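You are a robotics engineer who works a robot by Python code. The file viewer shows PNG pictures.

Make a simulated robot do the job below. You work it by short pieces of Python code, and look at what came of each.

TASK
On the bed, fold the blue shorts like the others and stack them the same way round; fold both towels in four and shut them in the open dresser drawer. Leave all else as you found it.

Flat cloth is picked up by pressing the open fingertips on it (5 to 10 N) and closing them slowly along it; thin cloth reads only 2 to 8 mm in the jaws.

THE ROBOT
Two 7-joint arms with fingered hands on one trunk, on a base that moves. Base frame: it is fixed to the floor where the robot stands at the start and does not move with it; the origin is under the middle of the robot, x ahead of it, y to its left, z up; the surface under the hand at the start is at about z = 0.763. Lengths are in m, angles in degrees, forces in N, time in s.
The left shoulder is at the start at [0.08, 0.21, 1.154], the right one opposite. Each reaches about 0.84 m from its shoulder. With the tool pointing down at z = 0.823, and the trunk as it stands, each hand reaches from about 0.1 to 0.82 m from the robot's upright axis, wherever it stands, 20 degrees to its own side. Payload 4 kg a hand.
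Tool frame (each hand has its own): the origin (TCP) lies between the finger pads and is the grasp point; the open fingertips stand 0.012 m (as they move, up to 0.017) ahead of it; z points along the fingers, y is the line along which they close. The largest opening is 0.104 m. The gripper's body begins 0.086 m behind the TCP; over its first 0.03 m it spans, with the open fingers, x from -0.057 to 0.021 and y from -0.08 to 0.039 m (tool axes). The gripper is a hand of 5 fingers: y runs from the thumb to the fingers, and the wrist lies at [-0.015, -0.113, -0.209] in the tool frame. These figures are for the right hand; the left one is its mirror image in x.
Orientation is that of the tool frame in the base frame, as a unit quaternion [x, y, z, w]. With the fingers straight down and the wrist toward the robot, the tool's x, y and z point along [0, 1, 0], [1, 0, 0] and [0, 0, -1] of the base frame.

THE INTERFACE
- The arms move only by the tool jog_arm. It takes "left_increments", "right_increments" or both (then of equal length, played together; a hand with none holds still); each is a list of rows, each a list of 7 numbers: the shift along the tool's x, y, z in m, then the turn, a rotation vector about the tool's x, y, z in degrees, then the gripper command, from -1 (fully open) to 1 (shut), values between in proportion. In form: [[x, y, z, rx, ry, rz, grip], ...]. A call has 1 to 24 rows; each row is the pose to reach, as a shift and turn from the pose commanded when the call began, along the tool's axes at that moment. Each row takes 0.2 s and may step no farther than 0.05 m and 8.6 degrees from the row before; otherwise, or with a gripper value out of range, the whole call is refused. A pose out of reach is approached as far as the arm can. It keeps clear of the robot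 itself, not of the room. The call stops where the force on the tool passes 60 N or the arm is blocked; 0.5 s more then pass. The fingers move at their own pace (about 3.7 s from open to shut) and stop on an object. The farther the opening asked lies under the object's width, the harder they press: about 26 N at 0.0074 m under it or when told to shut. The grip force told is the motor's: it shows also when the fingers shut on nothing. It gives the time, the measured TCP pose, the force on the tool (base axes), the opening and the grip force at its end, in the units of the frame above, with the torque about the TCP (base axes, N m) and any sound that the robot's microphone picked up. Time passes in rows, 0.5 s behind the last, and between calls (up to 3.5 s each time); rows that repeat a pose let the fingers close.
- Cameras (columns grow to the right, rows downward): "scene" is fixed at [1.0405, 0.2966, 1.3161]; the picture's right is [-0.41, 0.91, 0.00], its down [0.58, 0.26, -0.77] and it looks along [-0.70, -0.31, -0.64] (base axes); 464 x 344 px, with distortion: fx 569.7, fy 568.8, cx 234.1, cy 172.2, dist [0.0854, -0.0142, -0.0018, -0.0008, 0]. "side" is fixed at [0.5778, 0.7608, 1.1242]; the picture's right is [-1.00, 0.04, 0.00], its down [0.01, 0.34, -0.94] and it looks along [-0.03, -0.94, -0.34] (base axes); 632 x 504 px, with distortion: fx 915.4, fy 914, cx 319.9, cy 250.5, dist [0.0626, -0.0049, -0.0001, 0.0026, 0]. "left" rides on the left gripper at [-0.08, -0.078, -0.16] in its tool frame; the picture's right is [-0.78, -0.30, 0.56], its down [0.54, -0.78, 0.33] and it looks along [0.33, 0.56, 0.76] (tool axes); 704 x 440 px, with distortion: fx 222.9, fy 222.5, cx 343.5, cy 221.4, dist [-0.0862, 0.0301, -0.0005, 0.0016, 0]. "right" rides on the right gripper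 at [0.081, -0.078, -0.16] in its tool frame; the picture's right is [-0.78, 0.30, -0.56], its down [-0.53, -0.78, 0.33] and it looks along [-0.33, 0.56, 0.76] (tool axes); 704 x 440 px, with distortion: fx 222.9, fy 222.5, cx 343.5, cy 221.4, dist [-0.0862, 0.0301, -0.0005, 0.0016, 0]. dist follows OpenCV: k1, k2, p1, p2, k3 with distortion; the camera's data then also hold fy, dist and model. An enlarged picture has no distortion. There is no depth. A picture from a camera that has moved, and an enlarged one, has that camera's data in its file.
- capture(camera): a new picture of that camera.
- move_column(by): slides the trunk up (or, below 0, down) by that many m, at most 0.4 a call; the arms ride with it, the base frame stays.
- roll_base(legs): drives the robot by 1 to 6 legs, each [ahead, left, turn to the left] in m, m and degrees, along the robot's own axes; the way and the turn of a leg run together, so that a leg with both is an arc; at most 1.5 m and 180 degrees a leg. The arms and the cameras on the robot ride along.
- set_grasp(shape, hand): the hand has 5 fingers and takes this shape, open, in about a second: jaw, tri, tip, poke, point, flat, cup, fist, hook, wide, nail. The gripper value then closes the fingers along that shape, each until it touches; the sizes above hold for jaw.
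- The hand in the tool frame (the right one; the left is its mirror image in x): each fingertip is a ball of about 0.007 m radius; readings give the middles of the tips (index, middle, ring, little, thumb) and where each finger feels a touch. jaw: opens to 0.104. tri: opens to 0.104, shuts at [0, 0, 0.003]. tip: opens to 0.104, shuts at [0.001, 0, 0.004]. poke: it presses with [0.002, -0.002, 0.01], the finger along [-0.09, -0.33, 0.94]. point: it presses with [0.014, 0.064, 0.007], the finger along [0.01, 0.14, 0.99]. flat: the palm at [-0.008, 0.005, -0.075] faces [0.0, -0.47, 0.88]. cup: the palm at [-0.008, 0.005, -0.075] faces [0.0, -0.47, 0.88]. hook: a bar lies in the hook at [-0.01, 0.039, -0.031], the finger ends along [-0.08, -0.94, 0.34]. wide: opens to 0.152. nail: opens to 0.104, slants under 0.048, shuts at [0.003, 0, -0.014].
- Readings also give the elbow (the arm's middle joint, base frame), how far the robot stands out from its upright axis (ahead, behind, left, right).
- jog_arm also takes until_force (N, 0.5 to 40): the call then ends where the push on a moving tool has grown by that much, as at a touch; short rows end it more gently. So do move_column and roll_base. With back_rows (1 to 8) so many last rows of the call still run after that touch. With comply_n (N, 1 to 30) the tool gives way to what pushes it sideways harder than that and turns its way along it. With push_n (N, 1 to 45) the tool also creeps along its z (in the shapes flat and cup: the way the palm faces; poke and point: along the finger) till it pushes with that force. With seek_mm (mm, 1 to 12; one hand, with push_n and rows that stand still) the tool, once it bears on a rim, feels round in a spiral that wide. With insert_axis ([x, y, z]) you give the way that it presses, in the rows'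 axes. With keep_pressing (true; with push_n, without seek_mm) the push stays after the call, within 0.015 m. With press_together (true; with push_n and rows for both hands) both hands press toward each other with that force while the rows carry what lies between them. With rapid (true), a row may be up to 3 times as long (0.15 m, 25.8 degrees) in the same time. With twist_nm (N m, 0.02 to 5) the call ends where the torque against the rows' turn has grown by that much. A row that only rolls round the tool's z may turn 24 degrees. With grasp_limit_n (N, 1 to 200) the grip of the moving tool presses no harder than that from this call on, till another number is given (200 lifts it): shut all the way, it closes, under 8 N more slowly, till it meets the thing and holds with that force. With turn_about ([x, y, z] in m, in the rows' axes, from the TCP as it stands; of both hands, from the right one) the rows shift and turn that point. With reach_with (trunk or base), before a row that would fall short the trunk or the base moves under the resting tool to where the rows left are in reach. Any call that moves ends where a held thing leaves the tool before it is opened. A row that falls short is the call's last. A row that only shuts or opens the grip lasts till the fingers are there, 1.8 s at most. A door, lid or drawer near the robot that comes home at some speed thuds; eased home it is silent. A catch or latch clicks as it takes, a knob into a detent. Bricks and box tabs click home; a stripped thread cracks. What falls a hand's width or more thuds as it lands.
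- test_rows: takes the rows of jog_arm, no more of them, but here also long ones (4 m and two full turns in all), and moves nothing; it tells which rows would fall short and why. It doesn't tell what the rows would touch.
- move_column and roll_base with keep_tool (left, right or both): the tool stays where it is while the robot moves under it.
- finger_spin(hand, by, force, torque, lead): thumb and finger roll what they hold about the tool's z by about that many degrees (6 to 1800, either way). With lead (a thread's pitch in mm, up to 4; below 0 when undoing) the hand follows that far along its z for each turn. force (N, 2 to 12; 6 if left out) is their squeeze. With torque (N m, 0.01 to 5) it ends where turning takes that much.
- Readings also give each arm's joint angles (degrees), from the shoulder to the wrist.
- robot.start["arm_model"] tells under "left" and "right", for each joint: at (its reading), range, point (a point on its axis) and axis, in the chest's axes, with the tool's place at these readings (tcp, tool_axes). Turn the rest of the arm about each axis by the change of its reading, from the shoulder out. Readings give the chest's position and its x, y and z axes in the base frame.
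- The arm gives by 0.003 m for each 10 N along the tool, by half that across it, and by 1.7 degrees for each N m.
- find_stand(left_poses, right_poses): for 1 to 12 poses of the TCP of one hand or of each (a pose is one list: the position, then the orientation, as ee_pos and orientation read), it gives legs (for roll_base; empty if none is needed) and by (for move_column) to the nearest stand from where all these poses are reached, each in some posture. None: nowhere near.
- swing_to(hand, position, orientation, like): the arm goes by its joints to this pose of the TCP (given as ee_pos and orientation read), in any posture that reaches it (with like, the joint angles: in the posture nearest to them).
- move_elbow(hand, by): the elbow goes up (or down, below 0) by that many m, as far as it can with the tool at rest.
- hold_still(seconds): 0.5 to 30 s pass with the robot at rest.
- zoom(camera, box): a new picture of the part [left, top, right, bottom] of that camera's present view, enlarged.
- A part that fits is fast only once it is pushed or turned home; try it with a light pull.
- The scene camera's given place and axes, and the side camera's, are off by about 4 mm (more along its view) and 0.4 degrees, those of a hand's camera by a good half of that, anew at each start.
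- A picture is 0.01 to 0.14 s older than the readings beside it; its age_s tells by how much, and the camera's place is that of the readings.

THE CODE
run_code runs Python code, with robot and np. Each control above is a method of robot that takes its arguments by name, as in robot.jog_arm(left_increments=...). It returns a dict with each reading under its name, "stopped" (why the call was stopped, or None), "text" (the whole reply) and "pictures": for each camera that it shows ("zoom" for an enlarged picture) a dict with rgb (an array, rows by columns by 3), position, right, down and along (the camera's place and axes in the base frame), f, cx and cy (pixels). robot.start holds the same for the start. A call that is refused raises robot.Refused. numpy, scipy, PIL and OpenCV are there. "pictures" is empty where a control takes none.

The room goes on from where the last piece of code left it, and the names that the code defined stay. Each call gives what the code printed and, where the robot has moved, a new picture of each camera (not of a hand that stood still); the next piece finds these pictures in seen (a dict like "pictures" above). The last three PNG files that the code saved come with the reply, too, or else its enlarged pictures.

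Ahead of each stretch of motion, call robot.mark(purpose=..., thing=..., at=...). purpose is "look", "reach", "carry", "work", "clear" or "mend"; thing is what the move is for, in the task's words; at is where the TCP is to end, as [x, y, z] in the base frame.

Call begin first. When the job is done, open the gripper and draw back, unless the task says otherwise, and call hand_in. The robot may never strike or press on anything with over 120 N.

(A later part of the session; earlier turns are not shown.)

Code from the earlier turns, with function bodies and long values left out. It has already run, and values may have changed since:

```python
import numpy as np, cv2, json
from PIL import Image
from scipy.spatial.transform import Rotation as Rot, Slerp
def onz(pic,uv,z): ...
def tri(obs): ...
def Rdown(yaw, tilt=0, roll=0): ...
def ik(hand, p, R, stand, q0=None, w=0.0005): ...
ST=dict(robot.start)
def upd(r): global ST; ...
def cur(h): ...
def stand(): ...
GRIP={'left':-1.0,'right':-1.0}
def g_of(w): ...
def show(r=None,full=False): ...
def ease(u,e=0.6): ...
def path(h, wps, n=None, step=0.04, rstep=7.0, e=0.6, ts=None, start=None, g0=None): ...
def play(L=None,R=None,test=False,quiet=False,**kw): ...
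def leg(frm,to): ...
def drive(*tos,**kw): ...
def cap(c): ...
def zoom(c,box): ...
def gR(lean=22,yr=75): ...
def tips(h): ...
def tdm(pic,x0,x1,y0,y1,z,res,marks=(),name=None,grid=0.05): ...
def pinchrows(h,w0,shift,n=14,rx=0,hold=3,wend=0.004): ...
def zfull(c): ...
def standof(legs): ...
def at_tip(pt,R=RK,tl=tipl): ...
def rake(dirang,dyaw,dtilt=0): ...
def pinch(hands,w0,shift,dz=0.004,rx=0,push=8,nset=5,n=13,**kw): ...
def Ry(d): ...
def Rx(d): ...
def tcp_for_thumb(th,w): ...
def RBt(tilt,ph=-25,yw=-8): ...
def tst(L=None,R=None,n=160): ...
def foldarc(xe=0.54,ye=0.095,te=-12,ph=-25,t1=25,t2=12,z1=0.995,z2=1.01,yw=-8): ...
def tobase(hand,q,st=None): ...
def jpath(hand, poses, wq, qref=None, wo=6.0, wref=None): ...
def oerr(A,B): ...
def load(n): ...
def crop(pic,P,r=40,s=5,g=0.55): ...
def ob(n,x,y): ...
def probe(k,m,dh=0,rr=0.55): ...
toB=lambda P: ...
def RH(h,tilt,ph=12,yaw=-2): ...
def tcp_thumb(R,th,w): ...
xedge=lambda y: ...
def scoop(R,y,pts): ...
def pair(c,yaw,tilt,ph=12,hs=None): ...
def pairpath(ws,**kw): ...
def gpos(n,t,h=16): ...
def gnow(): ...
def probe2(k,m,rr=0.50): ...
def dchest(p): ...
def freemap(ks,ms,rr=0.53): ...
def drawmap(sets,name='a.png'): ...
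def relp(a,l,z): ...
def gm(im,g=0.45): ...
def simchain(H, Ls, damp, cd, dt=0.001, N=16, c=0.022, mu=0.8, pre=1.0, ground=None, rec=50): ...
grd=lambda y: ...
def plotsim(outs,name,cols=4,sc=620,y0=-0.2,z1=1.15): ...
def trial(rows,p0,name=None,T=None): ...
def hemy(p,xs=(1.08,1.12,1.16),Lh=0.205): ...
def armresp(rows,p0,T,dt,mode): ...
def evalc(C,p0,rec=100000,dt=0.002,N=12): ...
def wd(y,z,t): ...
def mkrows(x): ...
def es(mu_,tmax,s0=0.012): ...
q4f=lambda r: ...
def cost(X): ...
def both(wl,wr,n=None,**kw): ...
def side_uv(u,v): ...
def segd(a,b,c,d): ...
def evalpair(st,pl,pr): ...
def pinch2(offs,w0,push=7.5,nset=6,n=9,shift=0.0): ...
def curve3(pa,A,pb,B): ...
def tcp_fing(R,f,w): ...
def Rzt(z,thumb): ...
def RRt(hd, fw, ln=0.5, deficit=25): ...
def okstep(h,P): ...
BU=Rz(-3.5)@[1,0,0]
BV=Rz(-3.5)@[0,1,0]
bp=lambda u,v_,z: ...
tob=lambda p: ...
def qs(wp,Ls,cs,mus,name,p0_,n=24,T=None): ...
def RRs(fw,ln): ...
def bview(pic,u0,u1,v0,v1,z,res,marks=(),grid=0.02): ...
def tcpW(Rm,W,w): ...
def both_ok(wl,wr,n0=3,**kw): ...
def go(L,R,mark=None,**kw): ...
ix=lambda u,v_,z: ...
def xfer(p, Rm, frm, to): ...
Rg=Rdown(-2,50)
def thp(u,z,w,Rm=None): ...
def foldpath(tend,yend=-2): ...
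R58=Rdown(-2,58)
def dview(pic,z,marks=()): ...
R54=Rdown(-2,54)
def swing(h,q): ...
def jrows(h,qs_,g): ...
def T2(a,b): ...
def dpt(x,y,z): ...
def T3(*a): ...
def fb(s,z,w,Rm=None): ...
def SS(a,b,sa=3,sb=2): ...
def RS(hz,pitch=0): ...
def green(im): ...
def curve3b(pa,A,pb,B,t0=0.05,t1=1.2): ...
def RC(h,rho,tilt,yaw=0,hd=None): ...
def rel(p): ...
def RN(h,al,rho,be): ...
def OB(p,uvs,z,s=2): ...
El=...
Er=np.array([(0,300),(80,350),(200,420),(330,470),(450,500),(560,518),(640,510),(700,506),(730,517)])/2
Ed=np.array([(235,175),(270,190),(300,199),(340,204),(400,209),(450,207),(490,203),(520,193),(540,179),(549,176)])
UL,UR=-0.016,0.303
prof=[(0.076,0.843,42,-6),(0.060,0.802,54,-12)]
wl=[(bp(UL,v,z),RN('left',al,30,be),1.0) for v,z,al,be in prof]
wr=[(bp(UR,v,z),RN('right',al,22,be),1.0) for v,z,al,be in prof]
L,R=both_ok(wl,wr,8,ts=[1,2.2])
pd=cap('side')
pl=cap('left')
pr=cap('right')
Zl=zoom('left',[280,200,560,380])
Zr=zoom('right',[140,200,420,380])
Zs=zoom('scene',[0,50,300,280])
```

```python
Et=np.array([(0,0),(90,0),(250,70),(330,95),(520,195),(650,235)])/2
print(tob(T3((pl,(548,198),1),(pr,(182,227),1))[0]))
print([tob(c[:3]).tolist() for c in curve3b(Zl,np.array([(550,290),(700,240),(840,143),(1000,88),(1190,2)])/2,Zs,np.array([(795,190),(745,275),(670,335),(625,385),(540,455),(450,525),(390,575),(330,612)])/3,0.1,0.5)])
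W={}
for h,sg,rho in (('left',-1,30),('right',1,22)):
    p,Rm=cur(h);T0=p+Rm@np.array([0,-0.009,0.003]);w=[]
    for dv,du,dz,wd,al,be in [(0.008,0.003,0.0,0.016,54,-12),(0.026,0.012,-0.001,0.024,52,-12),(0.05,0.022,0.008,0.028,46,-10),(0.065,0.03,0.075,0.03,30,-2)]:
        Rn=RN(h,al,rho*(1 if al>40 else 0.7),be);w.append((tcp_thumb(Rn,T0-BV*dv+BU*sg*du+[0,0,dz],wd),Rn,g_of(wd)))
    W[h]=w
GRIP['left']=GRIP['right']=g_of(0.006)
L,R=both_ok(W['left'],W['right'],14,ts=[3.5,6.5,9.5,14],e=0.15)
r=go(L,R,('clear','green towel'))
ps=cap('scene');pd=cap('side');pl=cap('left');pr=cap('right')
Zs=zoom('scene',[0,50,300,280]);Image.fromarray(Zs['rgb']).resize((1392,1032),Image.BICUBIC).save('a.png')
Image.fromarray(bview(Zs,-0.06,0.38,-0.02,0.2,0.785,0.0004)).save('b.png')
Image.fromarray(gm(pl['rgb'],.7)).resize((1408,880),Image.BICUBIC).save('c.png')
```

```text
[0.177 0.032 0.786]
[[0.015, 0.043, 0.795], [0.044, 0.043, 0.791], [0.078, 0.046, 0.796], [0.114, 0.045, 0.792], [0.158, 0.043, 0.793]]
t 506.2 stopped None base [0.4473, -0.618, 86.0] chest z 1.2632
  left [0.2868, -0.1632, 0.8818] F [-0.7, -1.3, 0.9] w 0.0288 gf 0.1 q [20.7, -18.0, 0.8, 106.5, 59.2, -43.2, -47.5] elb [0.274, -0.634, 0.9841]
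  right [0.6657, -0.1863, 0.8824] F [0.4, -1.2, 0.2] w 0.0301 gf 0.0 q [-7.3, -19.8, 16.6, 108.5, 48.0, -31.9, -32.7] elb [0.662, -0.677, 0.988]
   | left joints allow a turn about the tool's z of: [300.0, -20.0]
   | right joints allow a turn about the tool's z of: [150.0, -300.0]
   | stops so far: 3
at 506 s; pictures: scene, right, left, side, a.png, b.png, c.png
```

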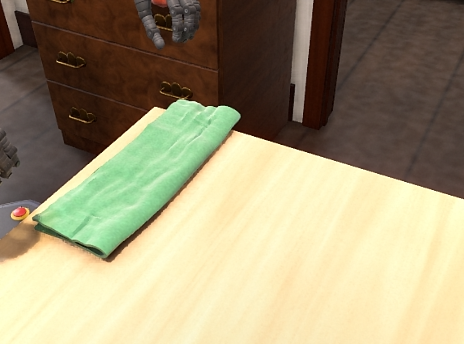

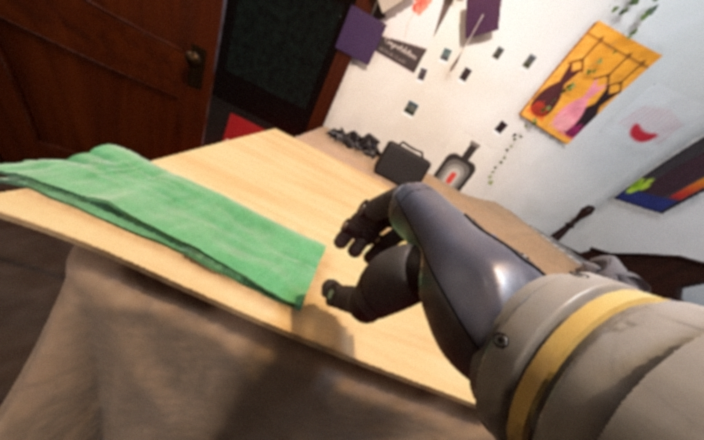

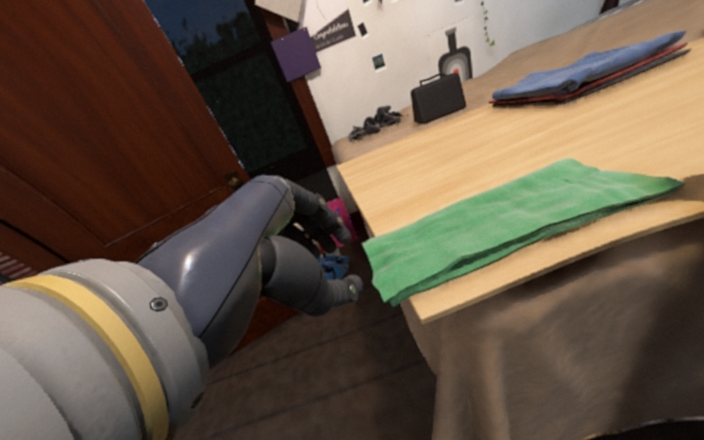

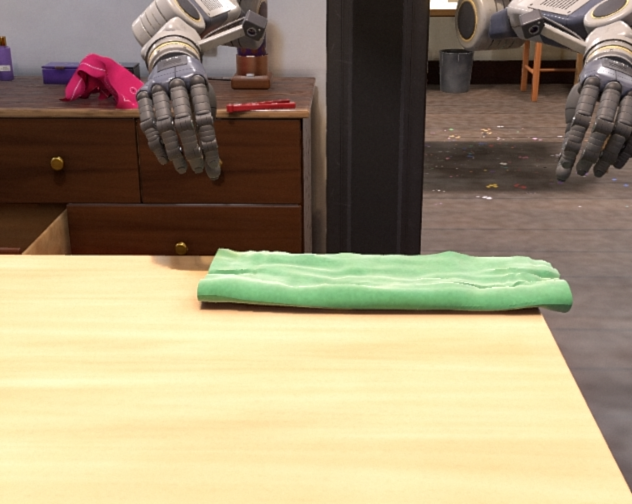

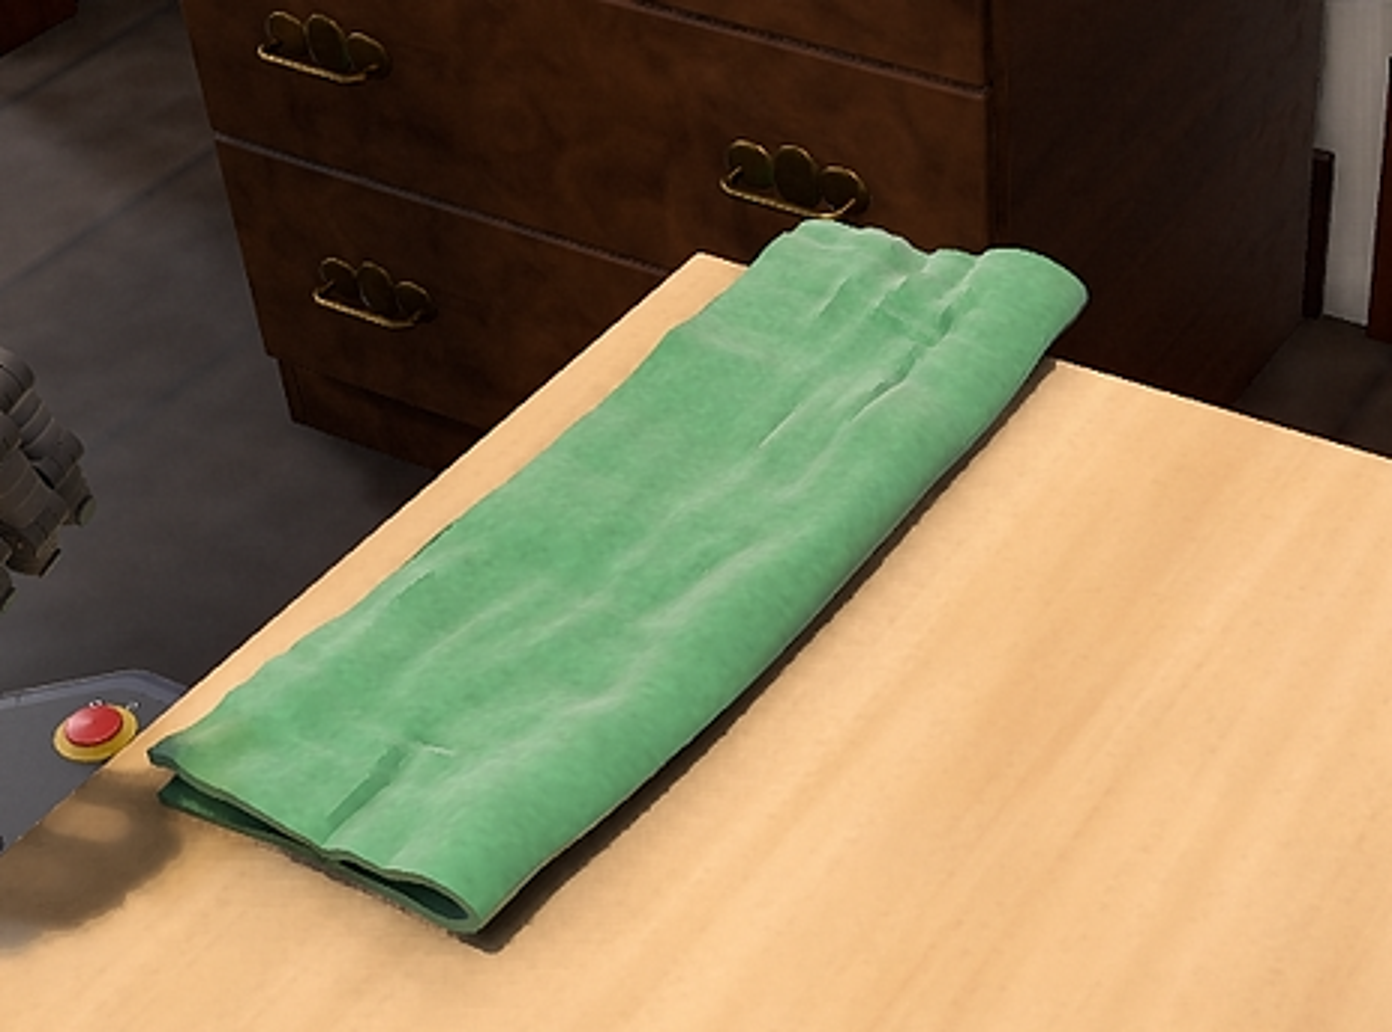

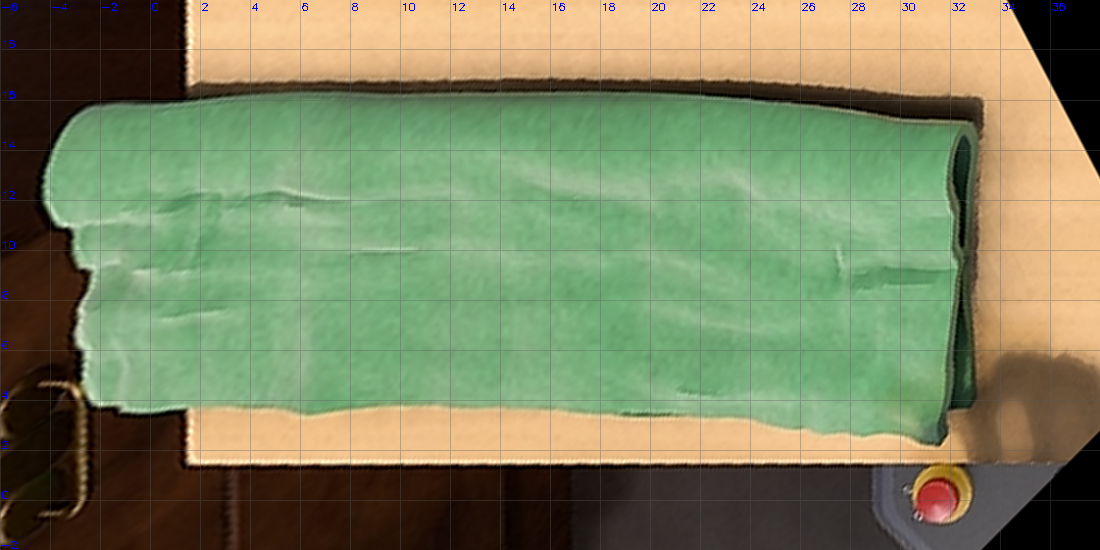

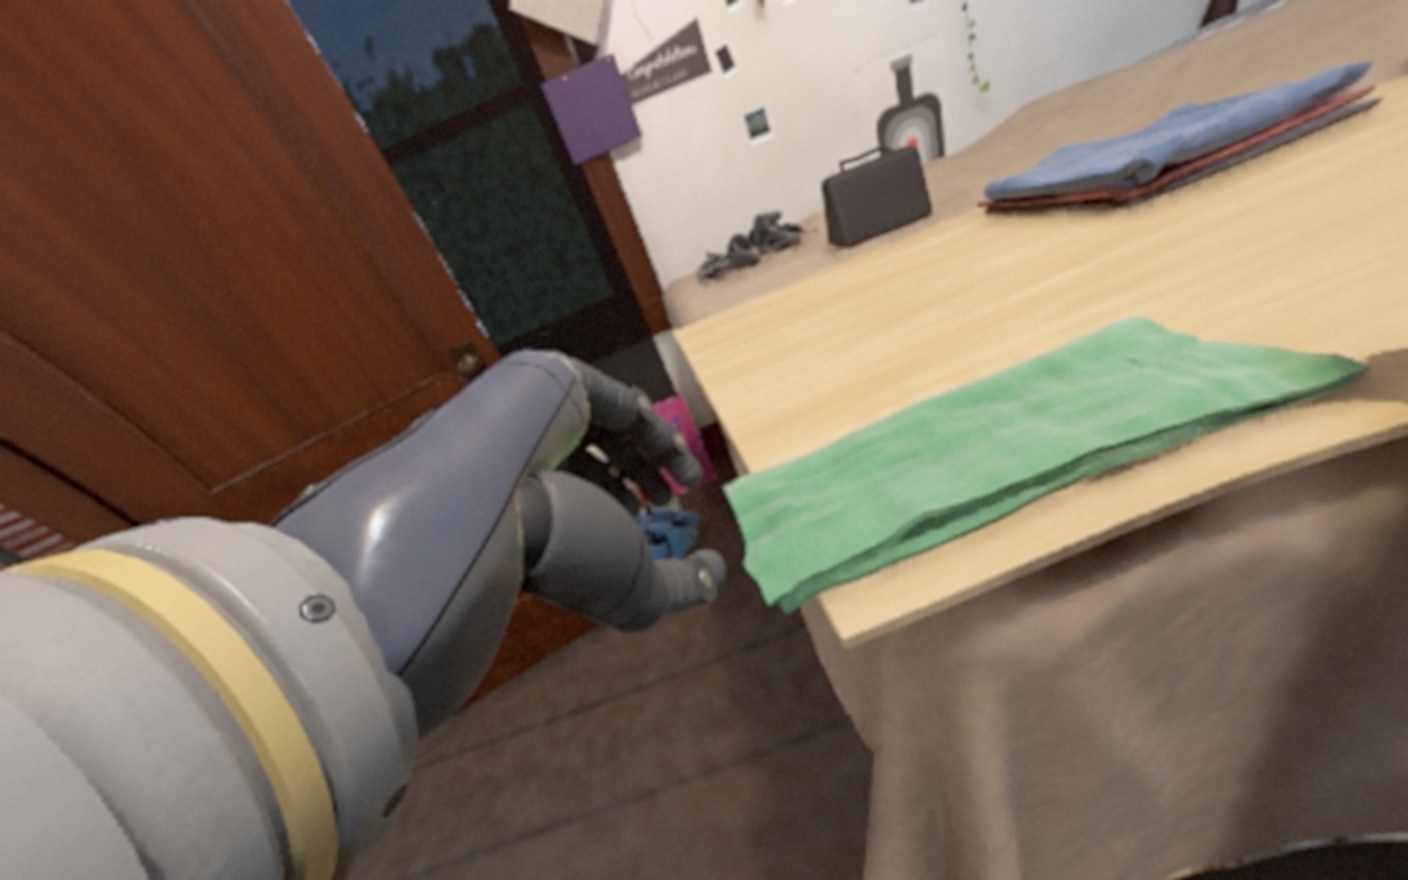

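```python
vv=0.092
key=[('pre',thp(-0.06,0.775,0.05)),('grasp',thp(-0.012,0.765,0.01)),('lift',(bp(-0.08,vv,0.97),Rdown(-8,20),1)),('mid',(bp(0.04,vv,0.92),Rdown(-15,-5),1)),('end',(bp(0.12,vv,0.806),Rdown(-20,-24),1))]
for st in [stand(),stand()[:3]+(1.12,),(0.447,-0.618,60,1.15),(0.36,-0.60,45,1.2),(0.28,-0.60,29,1.264),(0.28,-0.60,29,1.15)]:
    q=np.array(ST['left_joint angles']);print(st)
    for nm,(p,Rm,g) in key:
        q,e,eo,pts=ik('left',p,Rm,st,q0=q);print('  ',nm,q.round(0),round(e,3),round(eo,1),pts[3].round(2))
print(Rot.from_matrix(R54.T@Rg).as_rotvec(degrees=True),Rot.from_matrix(R58.T@Rg).as_rotvec(degrees=True))
```

```text
(0.4473, -0.618, 86.0, 1.2632)
   pre [  25.   50.    4.    2.   68.  -99. -133.] 0.022 7.5 [ 0.17 -0.32  1.05]
   grasp [  21.   47.    4.    2.   71.  -94. -134.] 0.024 8.3 [ 0.18 -0.33  1.05]
   lift [  25.   51.   -7.   48.   63. -115.  -95.] 0.0 0.0 [ 0.16 -0.32  1.06]
   mid [   9.   46.  -20.   60.   48. -103.  -84.] 0.0 0.0 [ 0.22 -0.32  1.04]
   end [ -8.  47. -31.  42.  35. -83. -79.] 0.0 0.0 [ 0.28 -0.32  1.05]
(0.4473, -0.618, 86.0, 1.12)
   pre [  24.   47.    2.   28.   79. -112. -107.] 0.0 0.0 [ 0.17 -0.33  0.9 ]
   grasp [  21.   45.    2.   28.   80. -108. -109.] 0.0 0.0 [ 0.19 -0.34  0.89]
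   lift [  34.   66.  -26.   55.   90. -115.  -74.] 0.0 0.0 [ 0.1  -0.3   0.98]
   mid [  19.   66.  -41.   66.   75. -107.  -65.] 0.0 0.0 [ 0.16 -0.27  0.99]
   end [  4.  63. -55.  58.  60. -95. -63.] 0.0 0.0 [ 0.23 -0.26  0.97]
(0.447, -0.618, 60, 1.15)
   pre [  73.   38.  -28.   41.   97. -115. -107.] 0.0 0.0 [ 0.18 -0.33  0.9 ]
   grasp [  70.   34.  -29.   41.   96. -111. -109.] 0.0 0.0 [ 0.2  -0.33  0.89]
   lift [  82.   59.  -43.   71.  104. -115.  -75.] 0.0 0.0 [ 0.1  -0.3   0.98]
   mid [  67.   59.  -56.   89.   85. -105.  -61.] 0.0 0.0 [ 0.14 -0.26  0.99]
   end [ 51.  55. -72.  85.  63. -94. -55.] 0.0 0.0 [ 0.2  -0.23  0.97]
(0.36, -0.6, 45, 1.2)
   pre [  88.   25.  -22.   49.   88. -115. -111.] 0.0 0.0 [ 0.19 -0.32  0.92]
   grasp [  84.   23.  -24.   47.   88. -110. -114.] 0.0 0.0 [ 0.2  -0.33  0.92]
   lift [ 100.   44.  -43.   86.   96. -115.  -72.] 0.0 0.0 [ 0.1  -0.3   0.97]
   mid [  82.   45.  -58.   99.   74. -104.  -58.] 0.0 0.0 [ 0.13 -0.25  0.98]
   end [ 62.  43. -72.  88.  51. -92. -51.] 0.0 0.0 [ 0.19 -0.21  0.98]
(0.28, -0.6, 29, 1.264)
   pre [  91.   24.   -1.   36.   71. -115. -125.] 0.0 0.0 [ 0.2  -0.29  0.98]
   grasp [  86.   23.   -1.   32.   72. -109. -129.] 0.0 0.0 [ 0.21 -0.29  0.98]
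   lift [ 107.   30.  -33.   87.   79. -115.  -79.] 0.024 1.8 [ 0.14 -0.29  1.  ]
   mid [  91.   27.  -49.   99.   55. -106.  -67.] 0.0 0.0 [ 0.17 -0.28  0.99]
   end [ 70.  29. -61.  81.  36. -89. -58.] 0.0 0.0 [ 0.21 -0.25  1.  ]
(0.28, -0.6, 29, 1.15)
   pre [ 107.   19.  -24.   67.   91. -115.  -98.] 0.003 0.4 [ 0.19 -0.33  0.86]
   grasp [ 104.   15.  -25.   66.   89. -111. -102.] 0.0 0.0 [ 0.2  -0.34  0.86]
   lift [ 107.   46.  -34.   93.   97. -115.  -58.] 0.026 1.1 [ 0.09 -0.25  0.93]
   mid [  91.   48.  -50.  104.   77. -110.  -47.] 0.0 0.0 [ 0.13 -0.2   0.94]
   end [ 72.  46. -67.  93.  53. -99. -44.] 0.0 0.0 [ 0.19 -0.18  0.94]
[ 4.00000000e+00 -2.26629309e-16  4.97860365e-16] [ 8.00000000e+00 -4.28104276e-16  6.01335909e-16]
at 506 s; pictures: none, as the robot has not moved
```

```python
print(ST['left_joint angles'])
def seq():
    return [thp(-0.075,0.80,0.07,Rdown(-2,46)),thp(-0.062,0.76,0.07,R54),thp(-0.034,0.745,0.068,R54),thp(-0.010,0.747,0.062,R58),thp(-0.001,0.792,0.006,R58),
     (bp(-0.035,vv,0.875),Rdown(-2,42),1.0),(bp(-0.075,vv,0.965),Rdown(-2,25),1.0),(bp(-0.03,vv,0.945),Rdown(-2,14),1),(bp(0.035,vv,0.895),Rdown(-2,4),1),(bp(0.08,vv,0.845),Rdown(-2,-4),1),(bp(0.115,vv,0.806),Rdown(-20,-24),1),(bp(0.14,vv,0.87),Rdown(-8,2),1),(bp(0.03,vv,0.895),Rdown(-5,28),1),thp(-0.075,0.80,0.075,Rdown(-2,46)),thp(-0.034,0.749,0.075,R54),thp(-0.013,0.752,0.07,R58),thp(0.001,0.787,0.010,R58),(bp(0.05,vv,0.97),Rdown(20,45),1)]
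s0=stand()
for S3,dz in [(s0[:3],0.12),(s0[:3],0.16),(s0[:3],0.2),((0.36,-0.60,70),0.0),((0.36,-0.60,70),0.1),((0.33,-0.60,55),0.0)]:
    W=[(*xfer(a+[0,0,dz],b,s0,S3),0) for a,b,g in seq()]
    P0=path('left',[W[0]],n=5);P=P0+W[1:]
    o_,Q=jpath('left',P,[.005]*7);print(S3,dz,tst(P,None,260));print(np.round(Q[[4,7,10,14,20]]).astype(int).tolist())
```

```text
[20.7, -18.0, 0.8, 106.5, 59.2, -43.2, -47.5]
(0.4473, -0.618, 86.0) 0.12 every row is in reach
[[25, 47, -1, 35, 80, -111, -102], [20, 51, 1, 7, 83, -108, -122], [30, 57, -12, 59, 80, -115, -74], [0, 56, -43, 57, 47, -98, -68], [21, 47, -4, 17, 91, -108, -115]]
(0.4473, -0.618, 86.0) 0.16 every row is in reach
[[25, 46, 0, 43, 82, -112, -94], [19, 44, 2, 27, 87, -109, -109], [31, 61, -15, 60, 85, -115, -69], [2, 61, -46, 59, 53, -101, -64], [23, 43, -8, 32, 96, -107, -104]]
(0.4473, -0.618, 86.0) 0.2 every row is in reach
[[25, 48, 0, 48, 85, -113, -87], [19, 42, 3, 38, 90, -109, -99], [32, 66, -16, 59, 90, -115, -64], [3, 67, -49, 60, 59, -103, -61], [24, 42, -10, 42, 100, -106, -95]]
(0.36, -0.6, 70) 0.0 left hand would fall short: row 6, 7, 8, 9, 19, 20, 21 (row 6: joint 4 at its end (1 is at the shoulder); short by 0.004 m and 1.0 degrees; another posture of the arm reaches the last pose; with reach_with the robot looks for a place from which the rows are in
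[[36, 30, 5, 37, 72, -106, -116], [31, 40, 8, 2, 75, -99, -139], [35, 31, 2, 77, 66, -114, -82], [0, 38, -26, 56, 28, -87, -69], [32, 41, 8, 2, 75, -102, -137]]
(0.36, -0.6, 70) 0.1 every row is in reach
[[33, 27, 7, 61, 78, -111, -95], [27, 27, 9, 42, 85, -106, -111], [43, 41, -10, 84, 80, -115, -63], [9, 48, -42, 68, 42, -98, -58], [34, 26, -4, 47, 93, -103, -107]]
(0.33, -0.6, 55) 0.0 every row is in reach
[[47, 23, 16, 48, 67, -112, -115], [48, 34, 16, 10, 67, -106, -138], [62, 25, -10, 86, 72, -115, -79], [24, 33, -39, 68, 31, -88, -63], [51, 29, -3, 22, 85, -106, -130]]
at 506 s; pictures: scene, side
```

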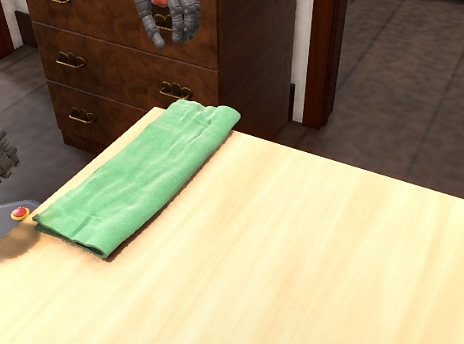

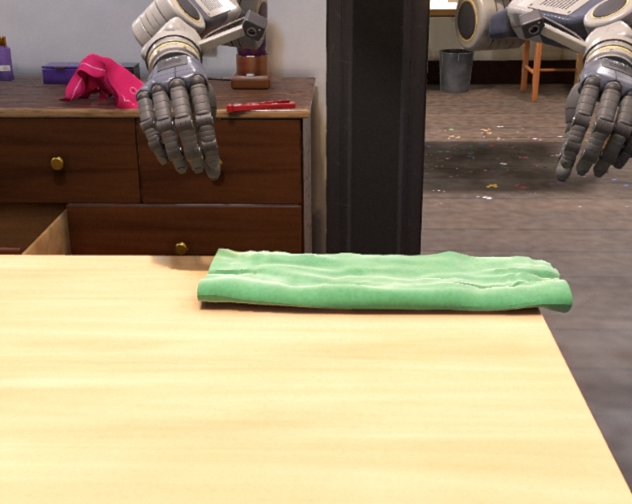

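```python
DZ=0.16;hd=stand()[2]
p1,R1,g1=thp(-0.075,0.785,0.068,Rdown(-2,48))
L,R=both_ok([(p1+[0,0,DZ],R1,g1)],[(relp(0.45,-0.23,1.09),Rdown(hd+5,25),g_of(0.03))],11)
o_,Q=jpath('left',L,[.005]*7);print(len(L),Q[::3].round(0),Q[-1].round(0))
r=go(L,R,('reach','green towel',thp(-0.001,0.792,0.006,R58)[0]))
if r and not r['stopped']:
    print([tob(t).tolist() for t in tips('left')])
    r=upd(robot.move_column(by=-DZ));show(r)
print([tob(t).tolist() for t in tips('left')])
zl=zoom('left',[300,190,500,360]);zs=zoom('side',[470,205,630,345]);Image.fromarray(gm(zl['rgb'],0.7)).resize((1408,884),Image.BICUBIC).save('b.png');Image.fromarray(zs['rgb']).resize((1264,1008),Image.BICUBIC).save('c.png')
```

```text
13 [[  21.  -16.    2.  105.   62.  -47.  -51.]
 [  22.   -4.    7.   96.   73.  -67.  -63.]
 [  25.   15.    8.   79.   78.  -90.  -75.]
 [  26.   34.    4.   56.   81. -105.  -88.]
 [  25.   47.    1.   38.   81. -113.  -98.]] [  25.   47.    1.   38.   81. -113.  -98.]
t 509.3 stopped None base [0.4473, -0.618, 86.0] chest z 1.2632
  left [0.2889, -0.0779, 0.9773] F [-0.7, -2.4, -0.1] w 0.0673 gf 0.1 q [24.3, 46.7, 3.3, 37.9, 79.6, -113.7, -98.4] elb [0.173, -0.334, 1.043]
  right [0.7071, -0.1863, 1.0903] F [0.6, -0.6, -1.6] w 0.0301 gf 0.0 q [-1.3, 13.4, 18.4, 135.5, 17.1, -88.8, -14.9] elb [0.657, -0.506, 0.967]
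   | left joints allow a turn about the tool's z of: [10.0, -260.0]
   | right joints allow a turn about the tool's z of: [250.0, -230.0]
   | stops so far: 3
[[-0.02, 0.088, 1.004], [-0.019, 0.105, 1.004], [-0.024, 0.121, 1.008], [-0.032, 0.136, 1.018], [-0.075, 0.093, 0.945]]
t 511.8 stopped None base [0.4473, -0.618, 86.0] chest z 1.1037
  left [0.2894, -0.0779, 0.8177] F [-0.3, -1.1, 0.2] w 0.0673 gf 0.0 q [24.8, 46.8, 1.5, 37.9, 80.9, -113.1, -98.3] elb [0.17, -0.335, 0.884]
  right [0.7079, -0.1867, 0.9308] F [1.8, -0.9, 0.8] w 0.0301 gf 0.1 q [-2.3, 13.6, 19.8, 135.3, 17.2, -89.0, -15.2] elb [0.656, -0.505, 0.808]
   | stops so far: 3
[[-0.019, 0.088, 0.845], [-0.019, 0.105, 0.844], [-0.023, 0.121, 0.848], [-0.031, 0.136, 0.858], [-0.075, 0.093, 0.785]]
at 512 s; pictures: scene, right, left, side, b.png, c.png
```

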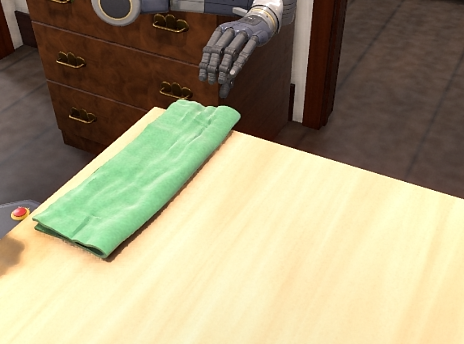

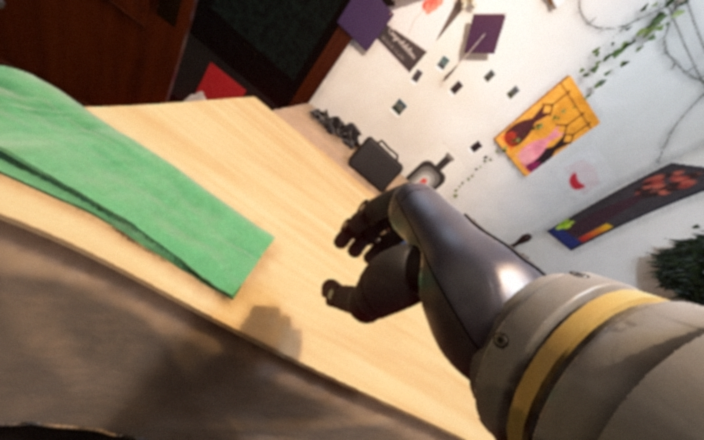

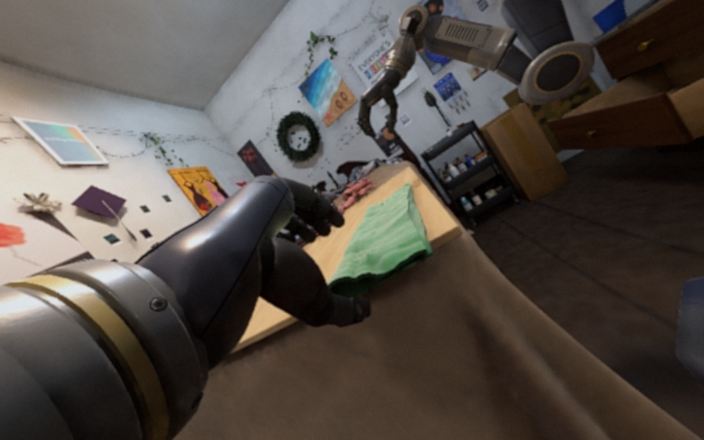

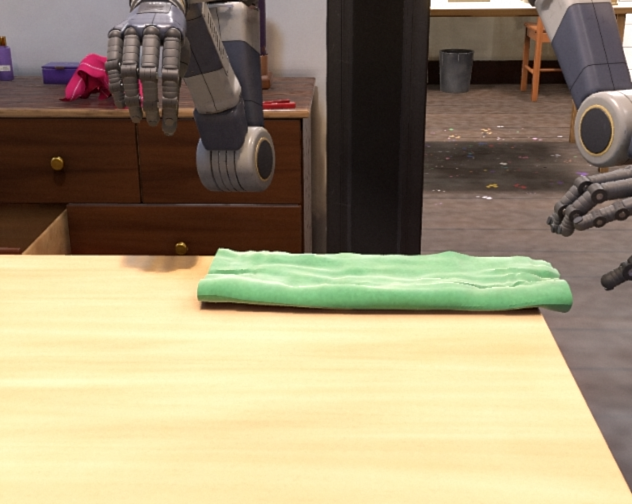

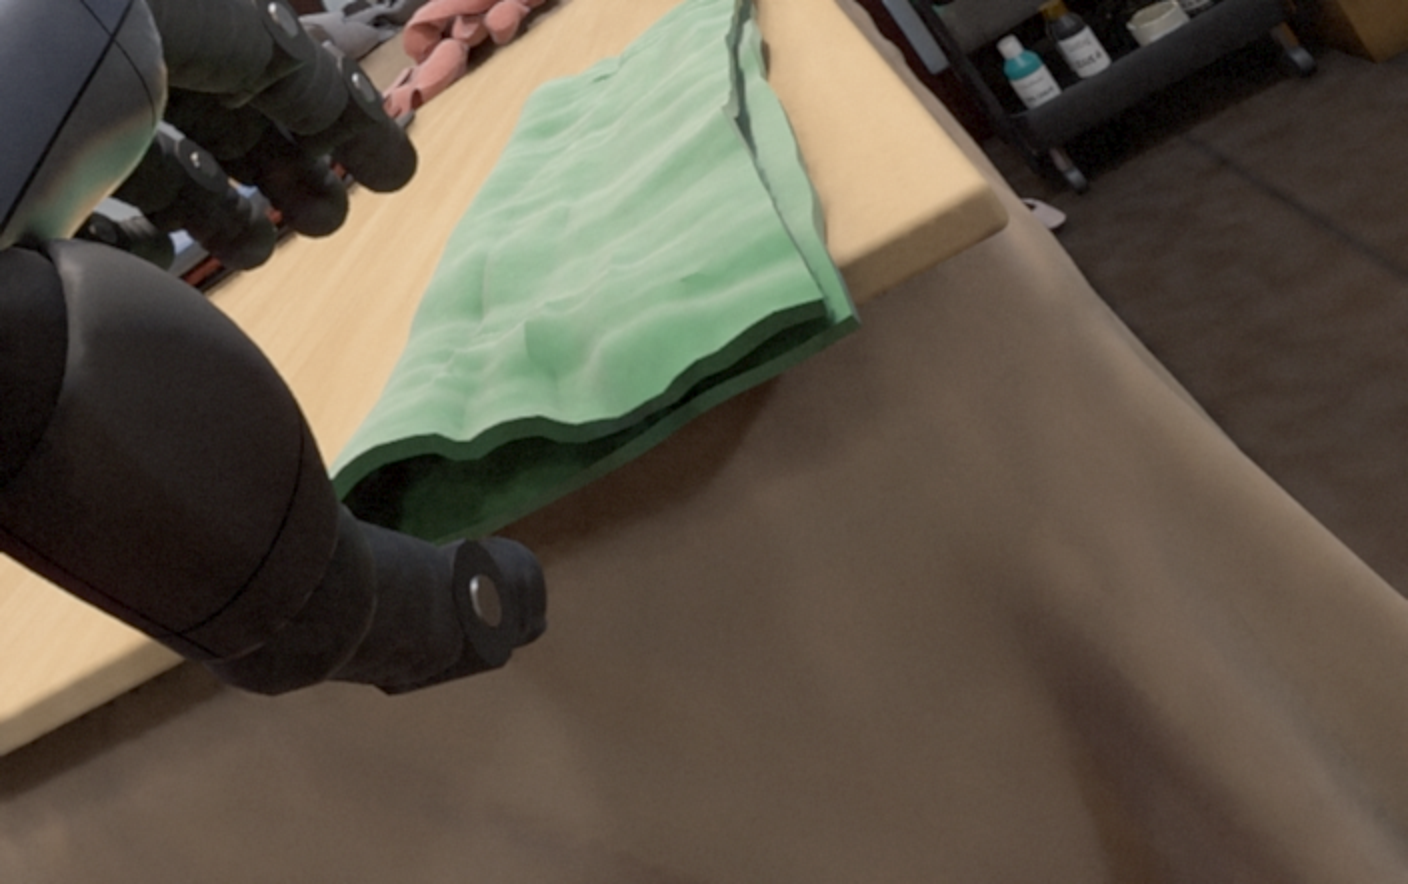

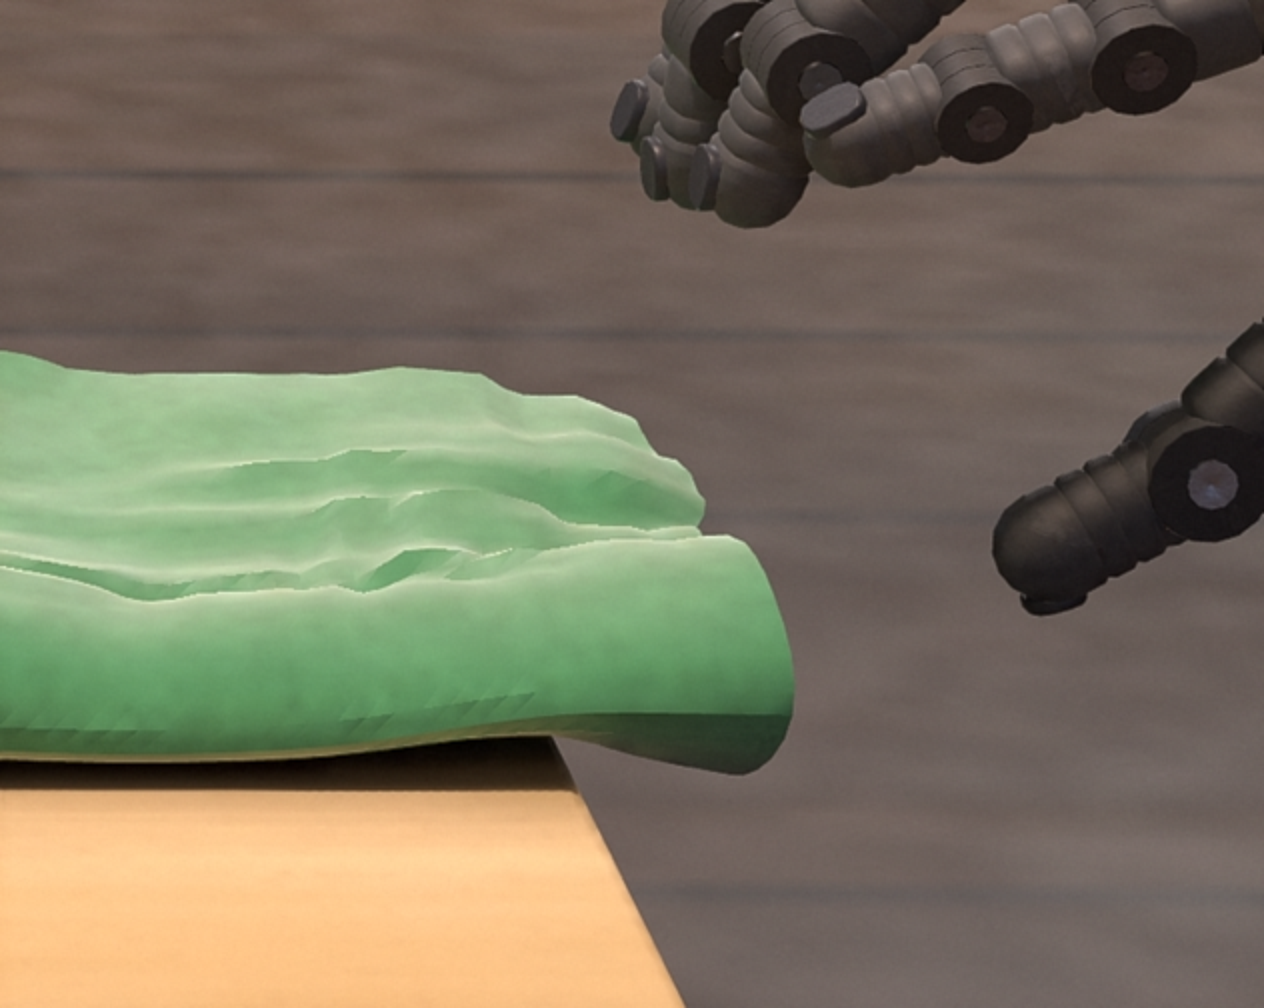

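```python
vv=0.089
wp=[thp(-0.052,0.760,0.064,R54),thp(-0.03,0.751,0.06,R58),thp(-0.0125,0.754,0.054,R58),thp(-0.012,0.777,0.043,R58),thp(-0.006,0.789,0.032,R58),thp(-0.002,0.79,0.018,R58),thp(-0.001,0.792,0.006,R58)]
wp.append((wp[-1][0],R58,1.0))
L=path('left',wp,n=20,ts=[2.5,4.3,6.3,9.5,12,15,18,20],e=0.05)
print(okstep('left',L),np.round([tob(a+b@[0,-(0.052*(1-g)/2+0.007),0.003])[[0,2]] for a,b,g in L],3).tolist())
r=go(L,None,('reach','green towel'),grasp_limit_n=13);print(ST['left_fingertips'])
zl=zoom('left',[280,190,480,340]);zs=zoom('side',[470,185,630,325]);Image.fromarray(gm(zl['rgb'],0.7)).resize((1408,884),Image.BICUBIC).save('b.png');Image.fromarray(zs['rgb']).resize((1264,1008),Image.BICUBIC).save('c.png')
```

```text
True [[-0.067, 0.774], [-0.058, 0.764], [-0.047, 0.757], [-0.035, 0.752], [-0.023, 0.752], [-0.014, 0.753], [-0.012, 0.757], [-0.012, 0.765], [-0.012, 0.774], [-0.011, 0.78], [-0.008, 0.786], [-0.006, 0.789], [-0.005, 0.79], [-0.003, 0.79], [-0.002, 0.79], [-0.001, 0.79], [-0.001, 0.791], [-0.001, 0.792], [-0.0, 0.793], [0.001, 0.795]]
t 516.5 stopped None base [0.4473, -0.618, 86.0] chest z 1.1037
  left [0.3401, -0.0856, 0.8016] F [1.6, -1.9, -0.5] w 0.0095 gf 12.7 q [18.9, 42.1, 5.8, 34.6, 86.4, -110.5, -102.5] elb [0.197, -0.346, 0.868]
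  right [0.7081, -0.1864, 0.93] F [2.0, -1.0, 0.7] w 0.0301 gf 0.0 q [-2.3, 13.5, 19.8, 135.3, 17.2, -88.9, -15.3] elb [0.656, -0.505, 0.808]
   | left_mean force: [1.66, -1.87, -0.42]
   | right_mean force: [1.92, -1.0, 0.71]
   | left joints allow a turn about the tool's z of: [20.0, -260.0]
   | stops so far: 3
[[-0.0057, 0.0092, 0.0037], [0.0106, 0.0109, 0.0034], [0.0267, 0.0061, 0.0015], [0.0428, 0.0075, -0.0122], [0.0003, -0.0079, 0.0015]]
at 516 s; pictures: scene, left, side, b.png, c.png
```

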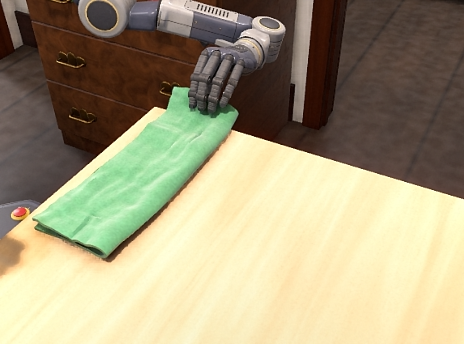

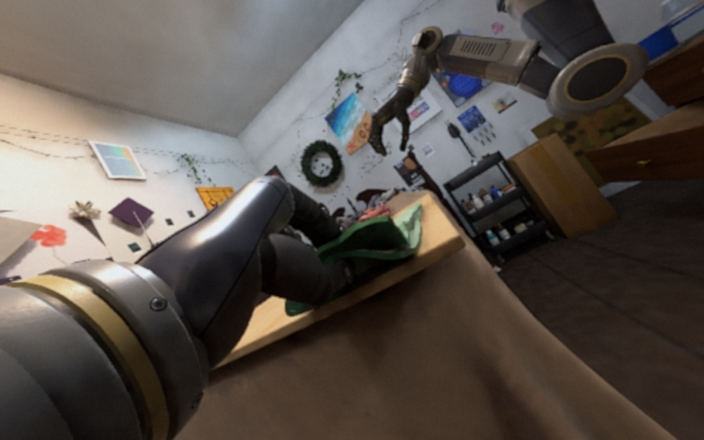

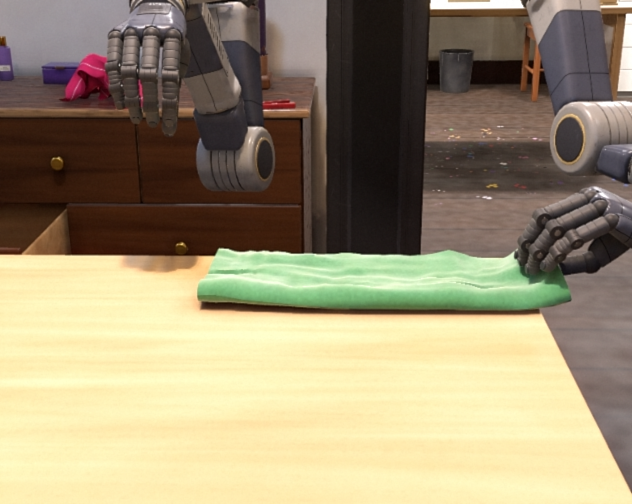

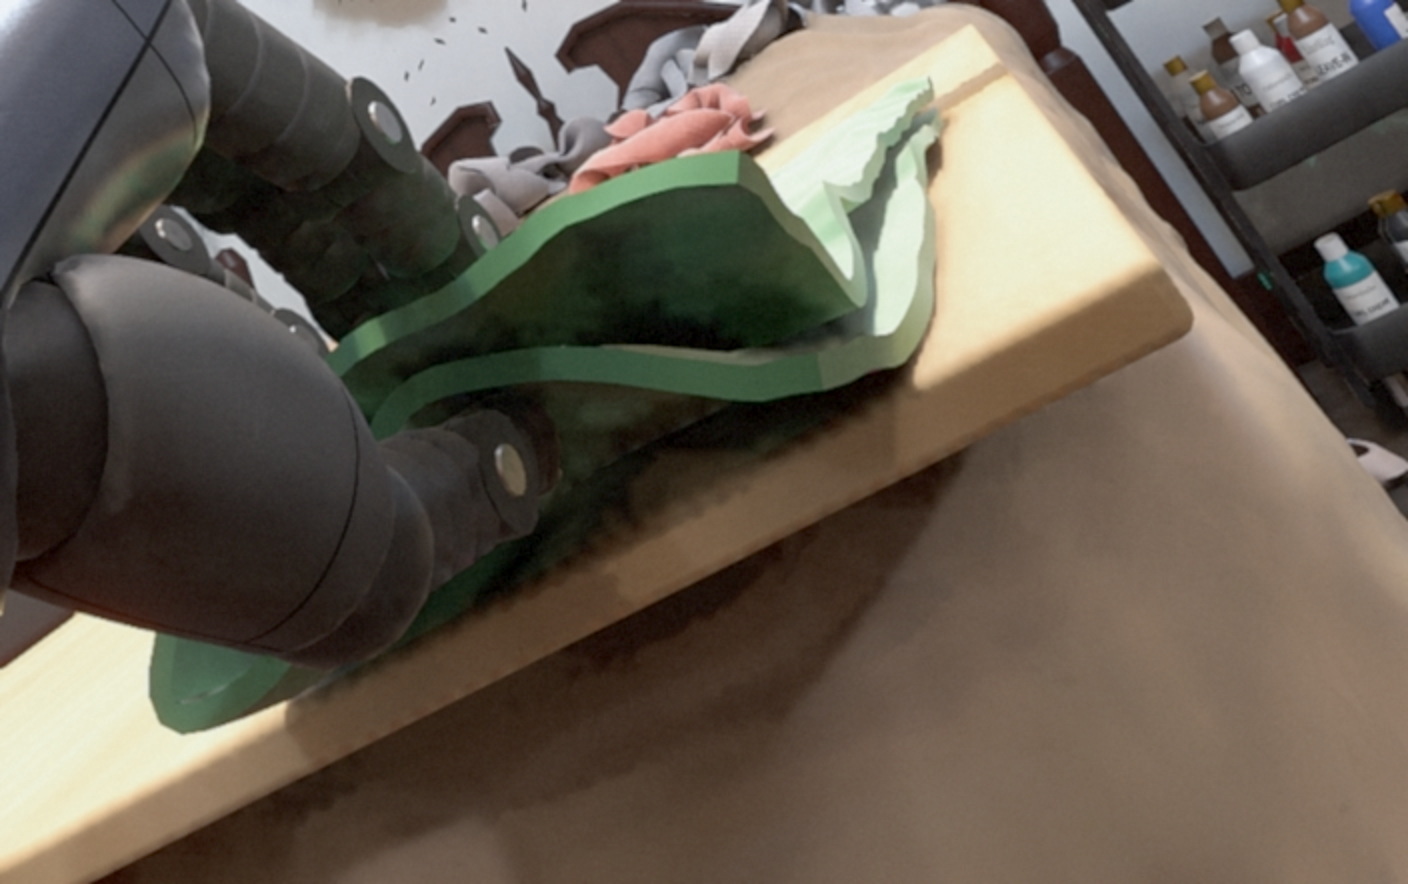

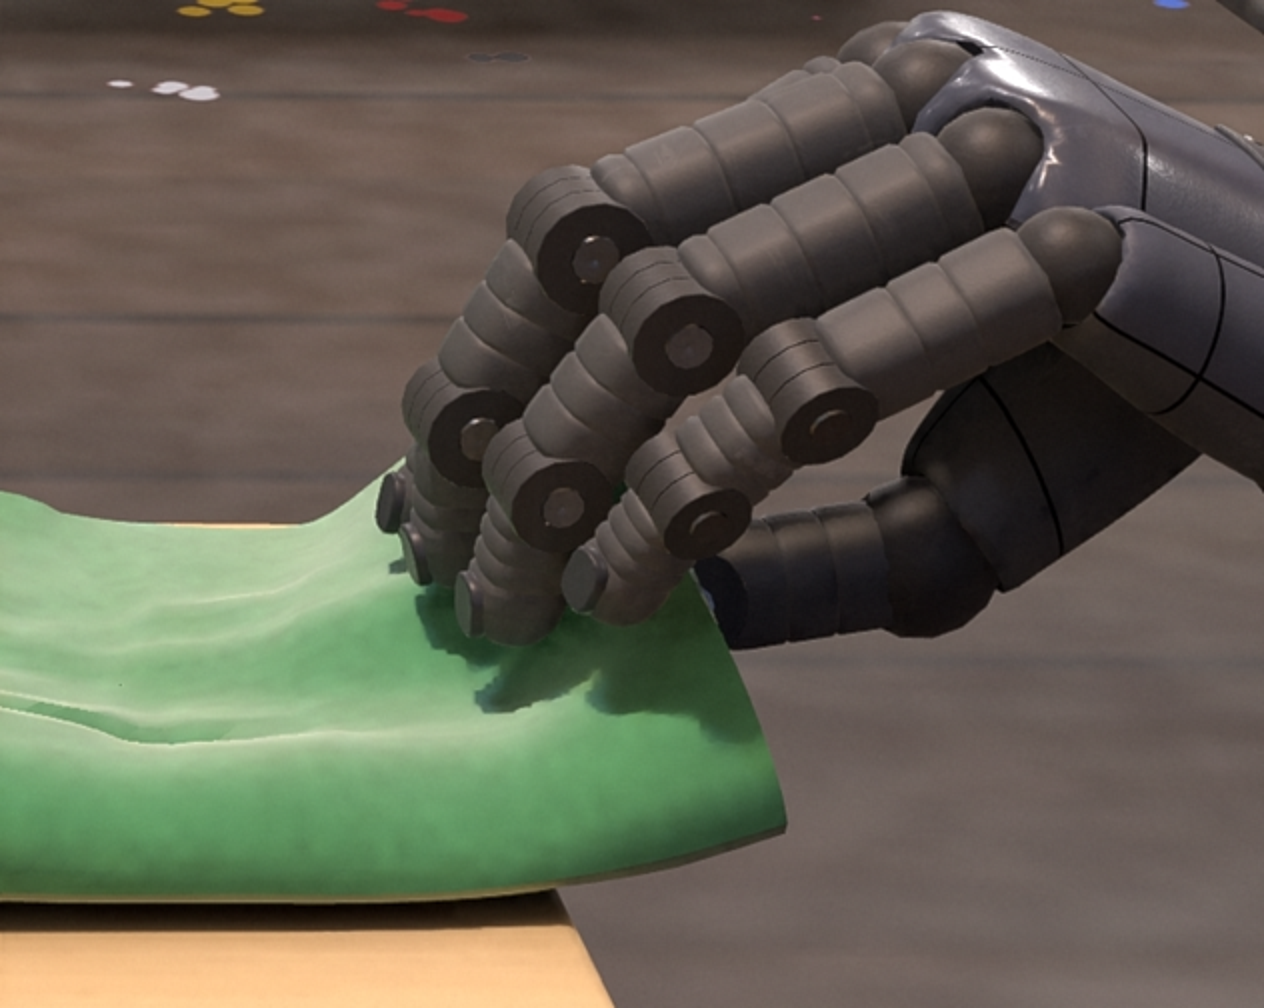

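```python
ps0=cap('scene');pr0=cap('right');pd0=cap('side')
print('far end before',OB(ps0,[(36,228),(106,259)],0.779,1),OB(pd0,[(199,300)],0.783,1),OB(pr0,[(232,298),(273,238)],0.785,1))
L=path('left',[(bp(-0.035,vv,0.875),Rdown(-2,42),1.0),(bp(-0.07,vv,0.95),Rdown(-2,25),None)],n=10)
r=go(L,None,('work','green towel',bp(0.115,vv,0.806)))
ps=zoom('scene',[60,30,280,230]);Image.fromarray(bview(ps,-0.07,0.30,-0.02,0.19,0.780,0.0004)).save('a.png')
zs=zoom('side',[340,60,630,330]);Image.fromarray(zs['rgb']).resize((1264,1008),Image.BICUBIC).save('c.png');print(ST['left_fingertips'])
```

```text
far end before [[0.324, 0.035, 0.779], [0.326, 0.149, 0.779]] [[0.324, 0.144, 0.783]] [[0.326, 0.024, 0.785], [0.33, 0.151, 0.785]]
t 519.0 stopped None base [0.4473, -0.618, 86.0] chest z 1.1041
  left [0.2684, -0.0805, 0.9498] F [-0.6, -0.4, -0.8] w 0.0043 gf 13.5 q [36.9, 60.3, -26.6, 62.0, 93.6, -109.1, -69.1] elb [0.098, -0.32, 0.94]
  right [0.7078, -0.1865, 0.93] F [1.6, -0.8, 0.9] w 0.0301 gf 0.0 q [-2.3, 13.4, 19.8, 135.3, 17.3, -88.8, -15.3] elb [0.656, -0.506, 0.808]
   | left joints allow a turn about the tool's z of: [50.0, -250.0]
   | stops so far: 3
[[-0.0053, 0.0083, 0.0041], [0.0106, 0.0093, 0.0034], [0.0275, 0.0022, 0.0011], [0.0434, 0.0044, -0.0121], [0.0001, -0.0076, 0.0016]]
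at 519 s; pictures: scene, left, side, a.png, c.png
```

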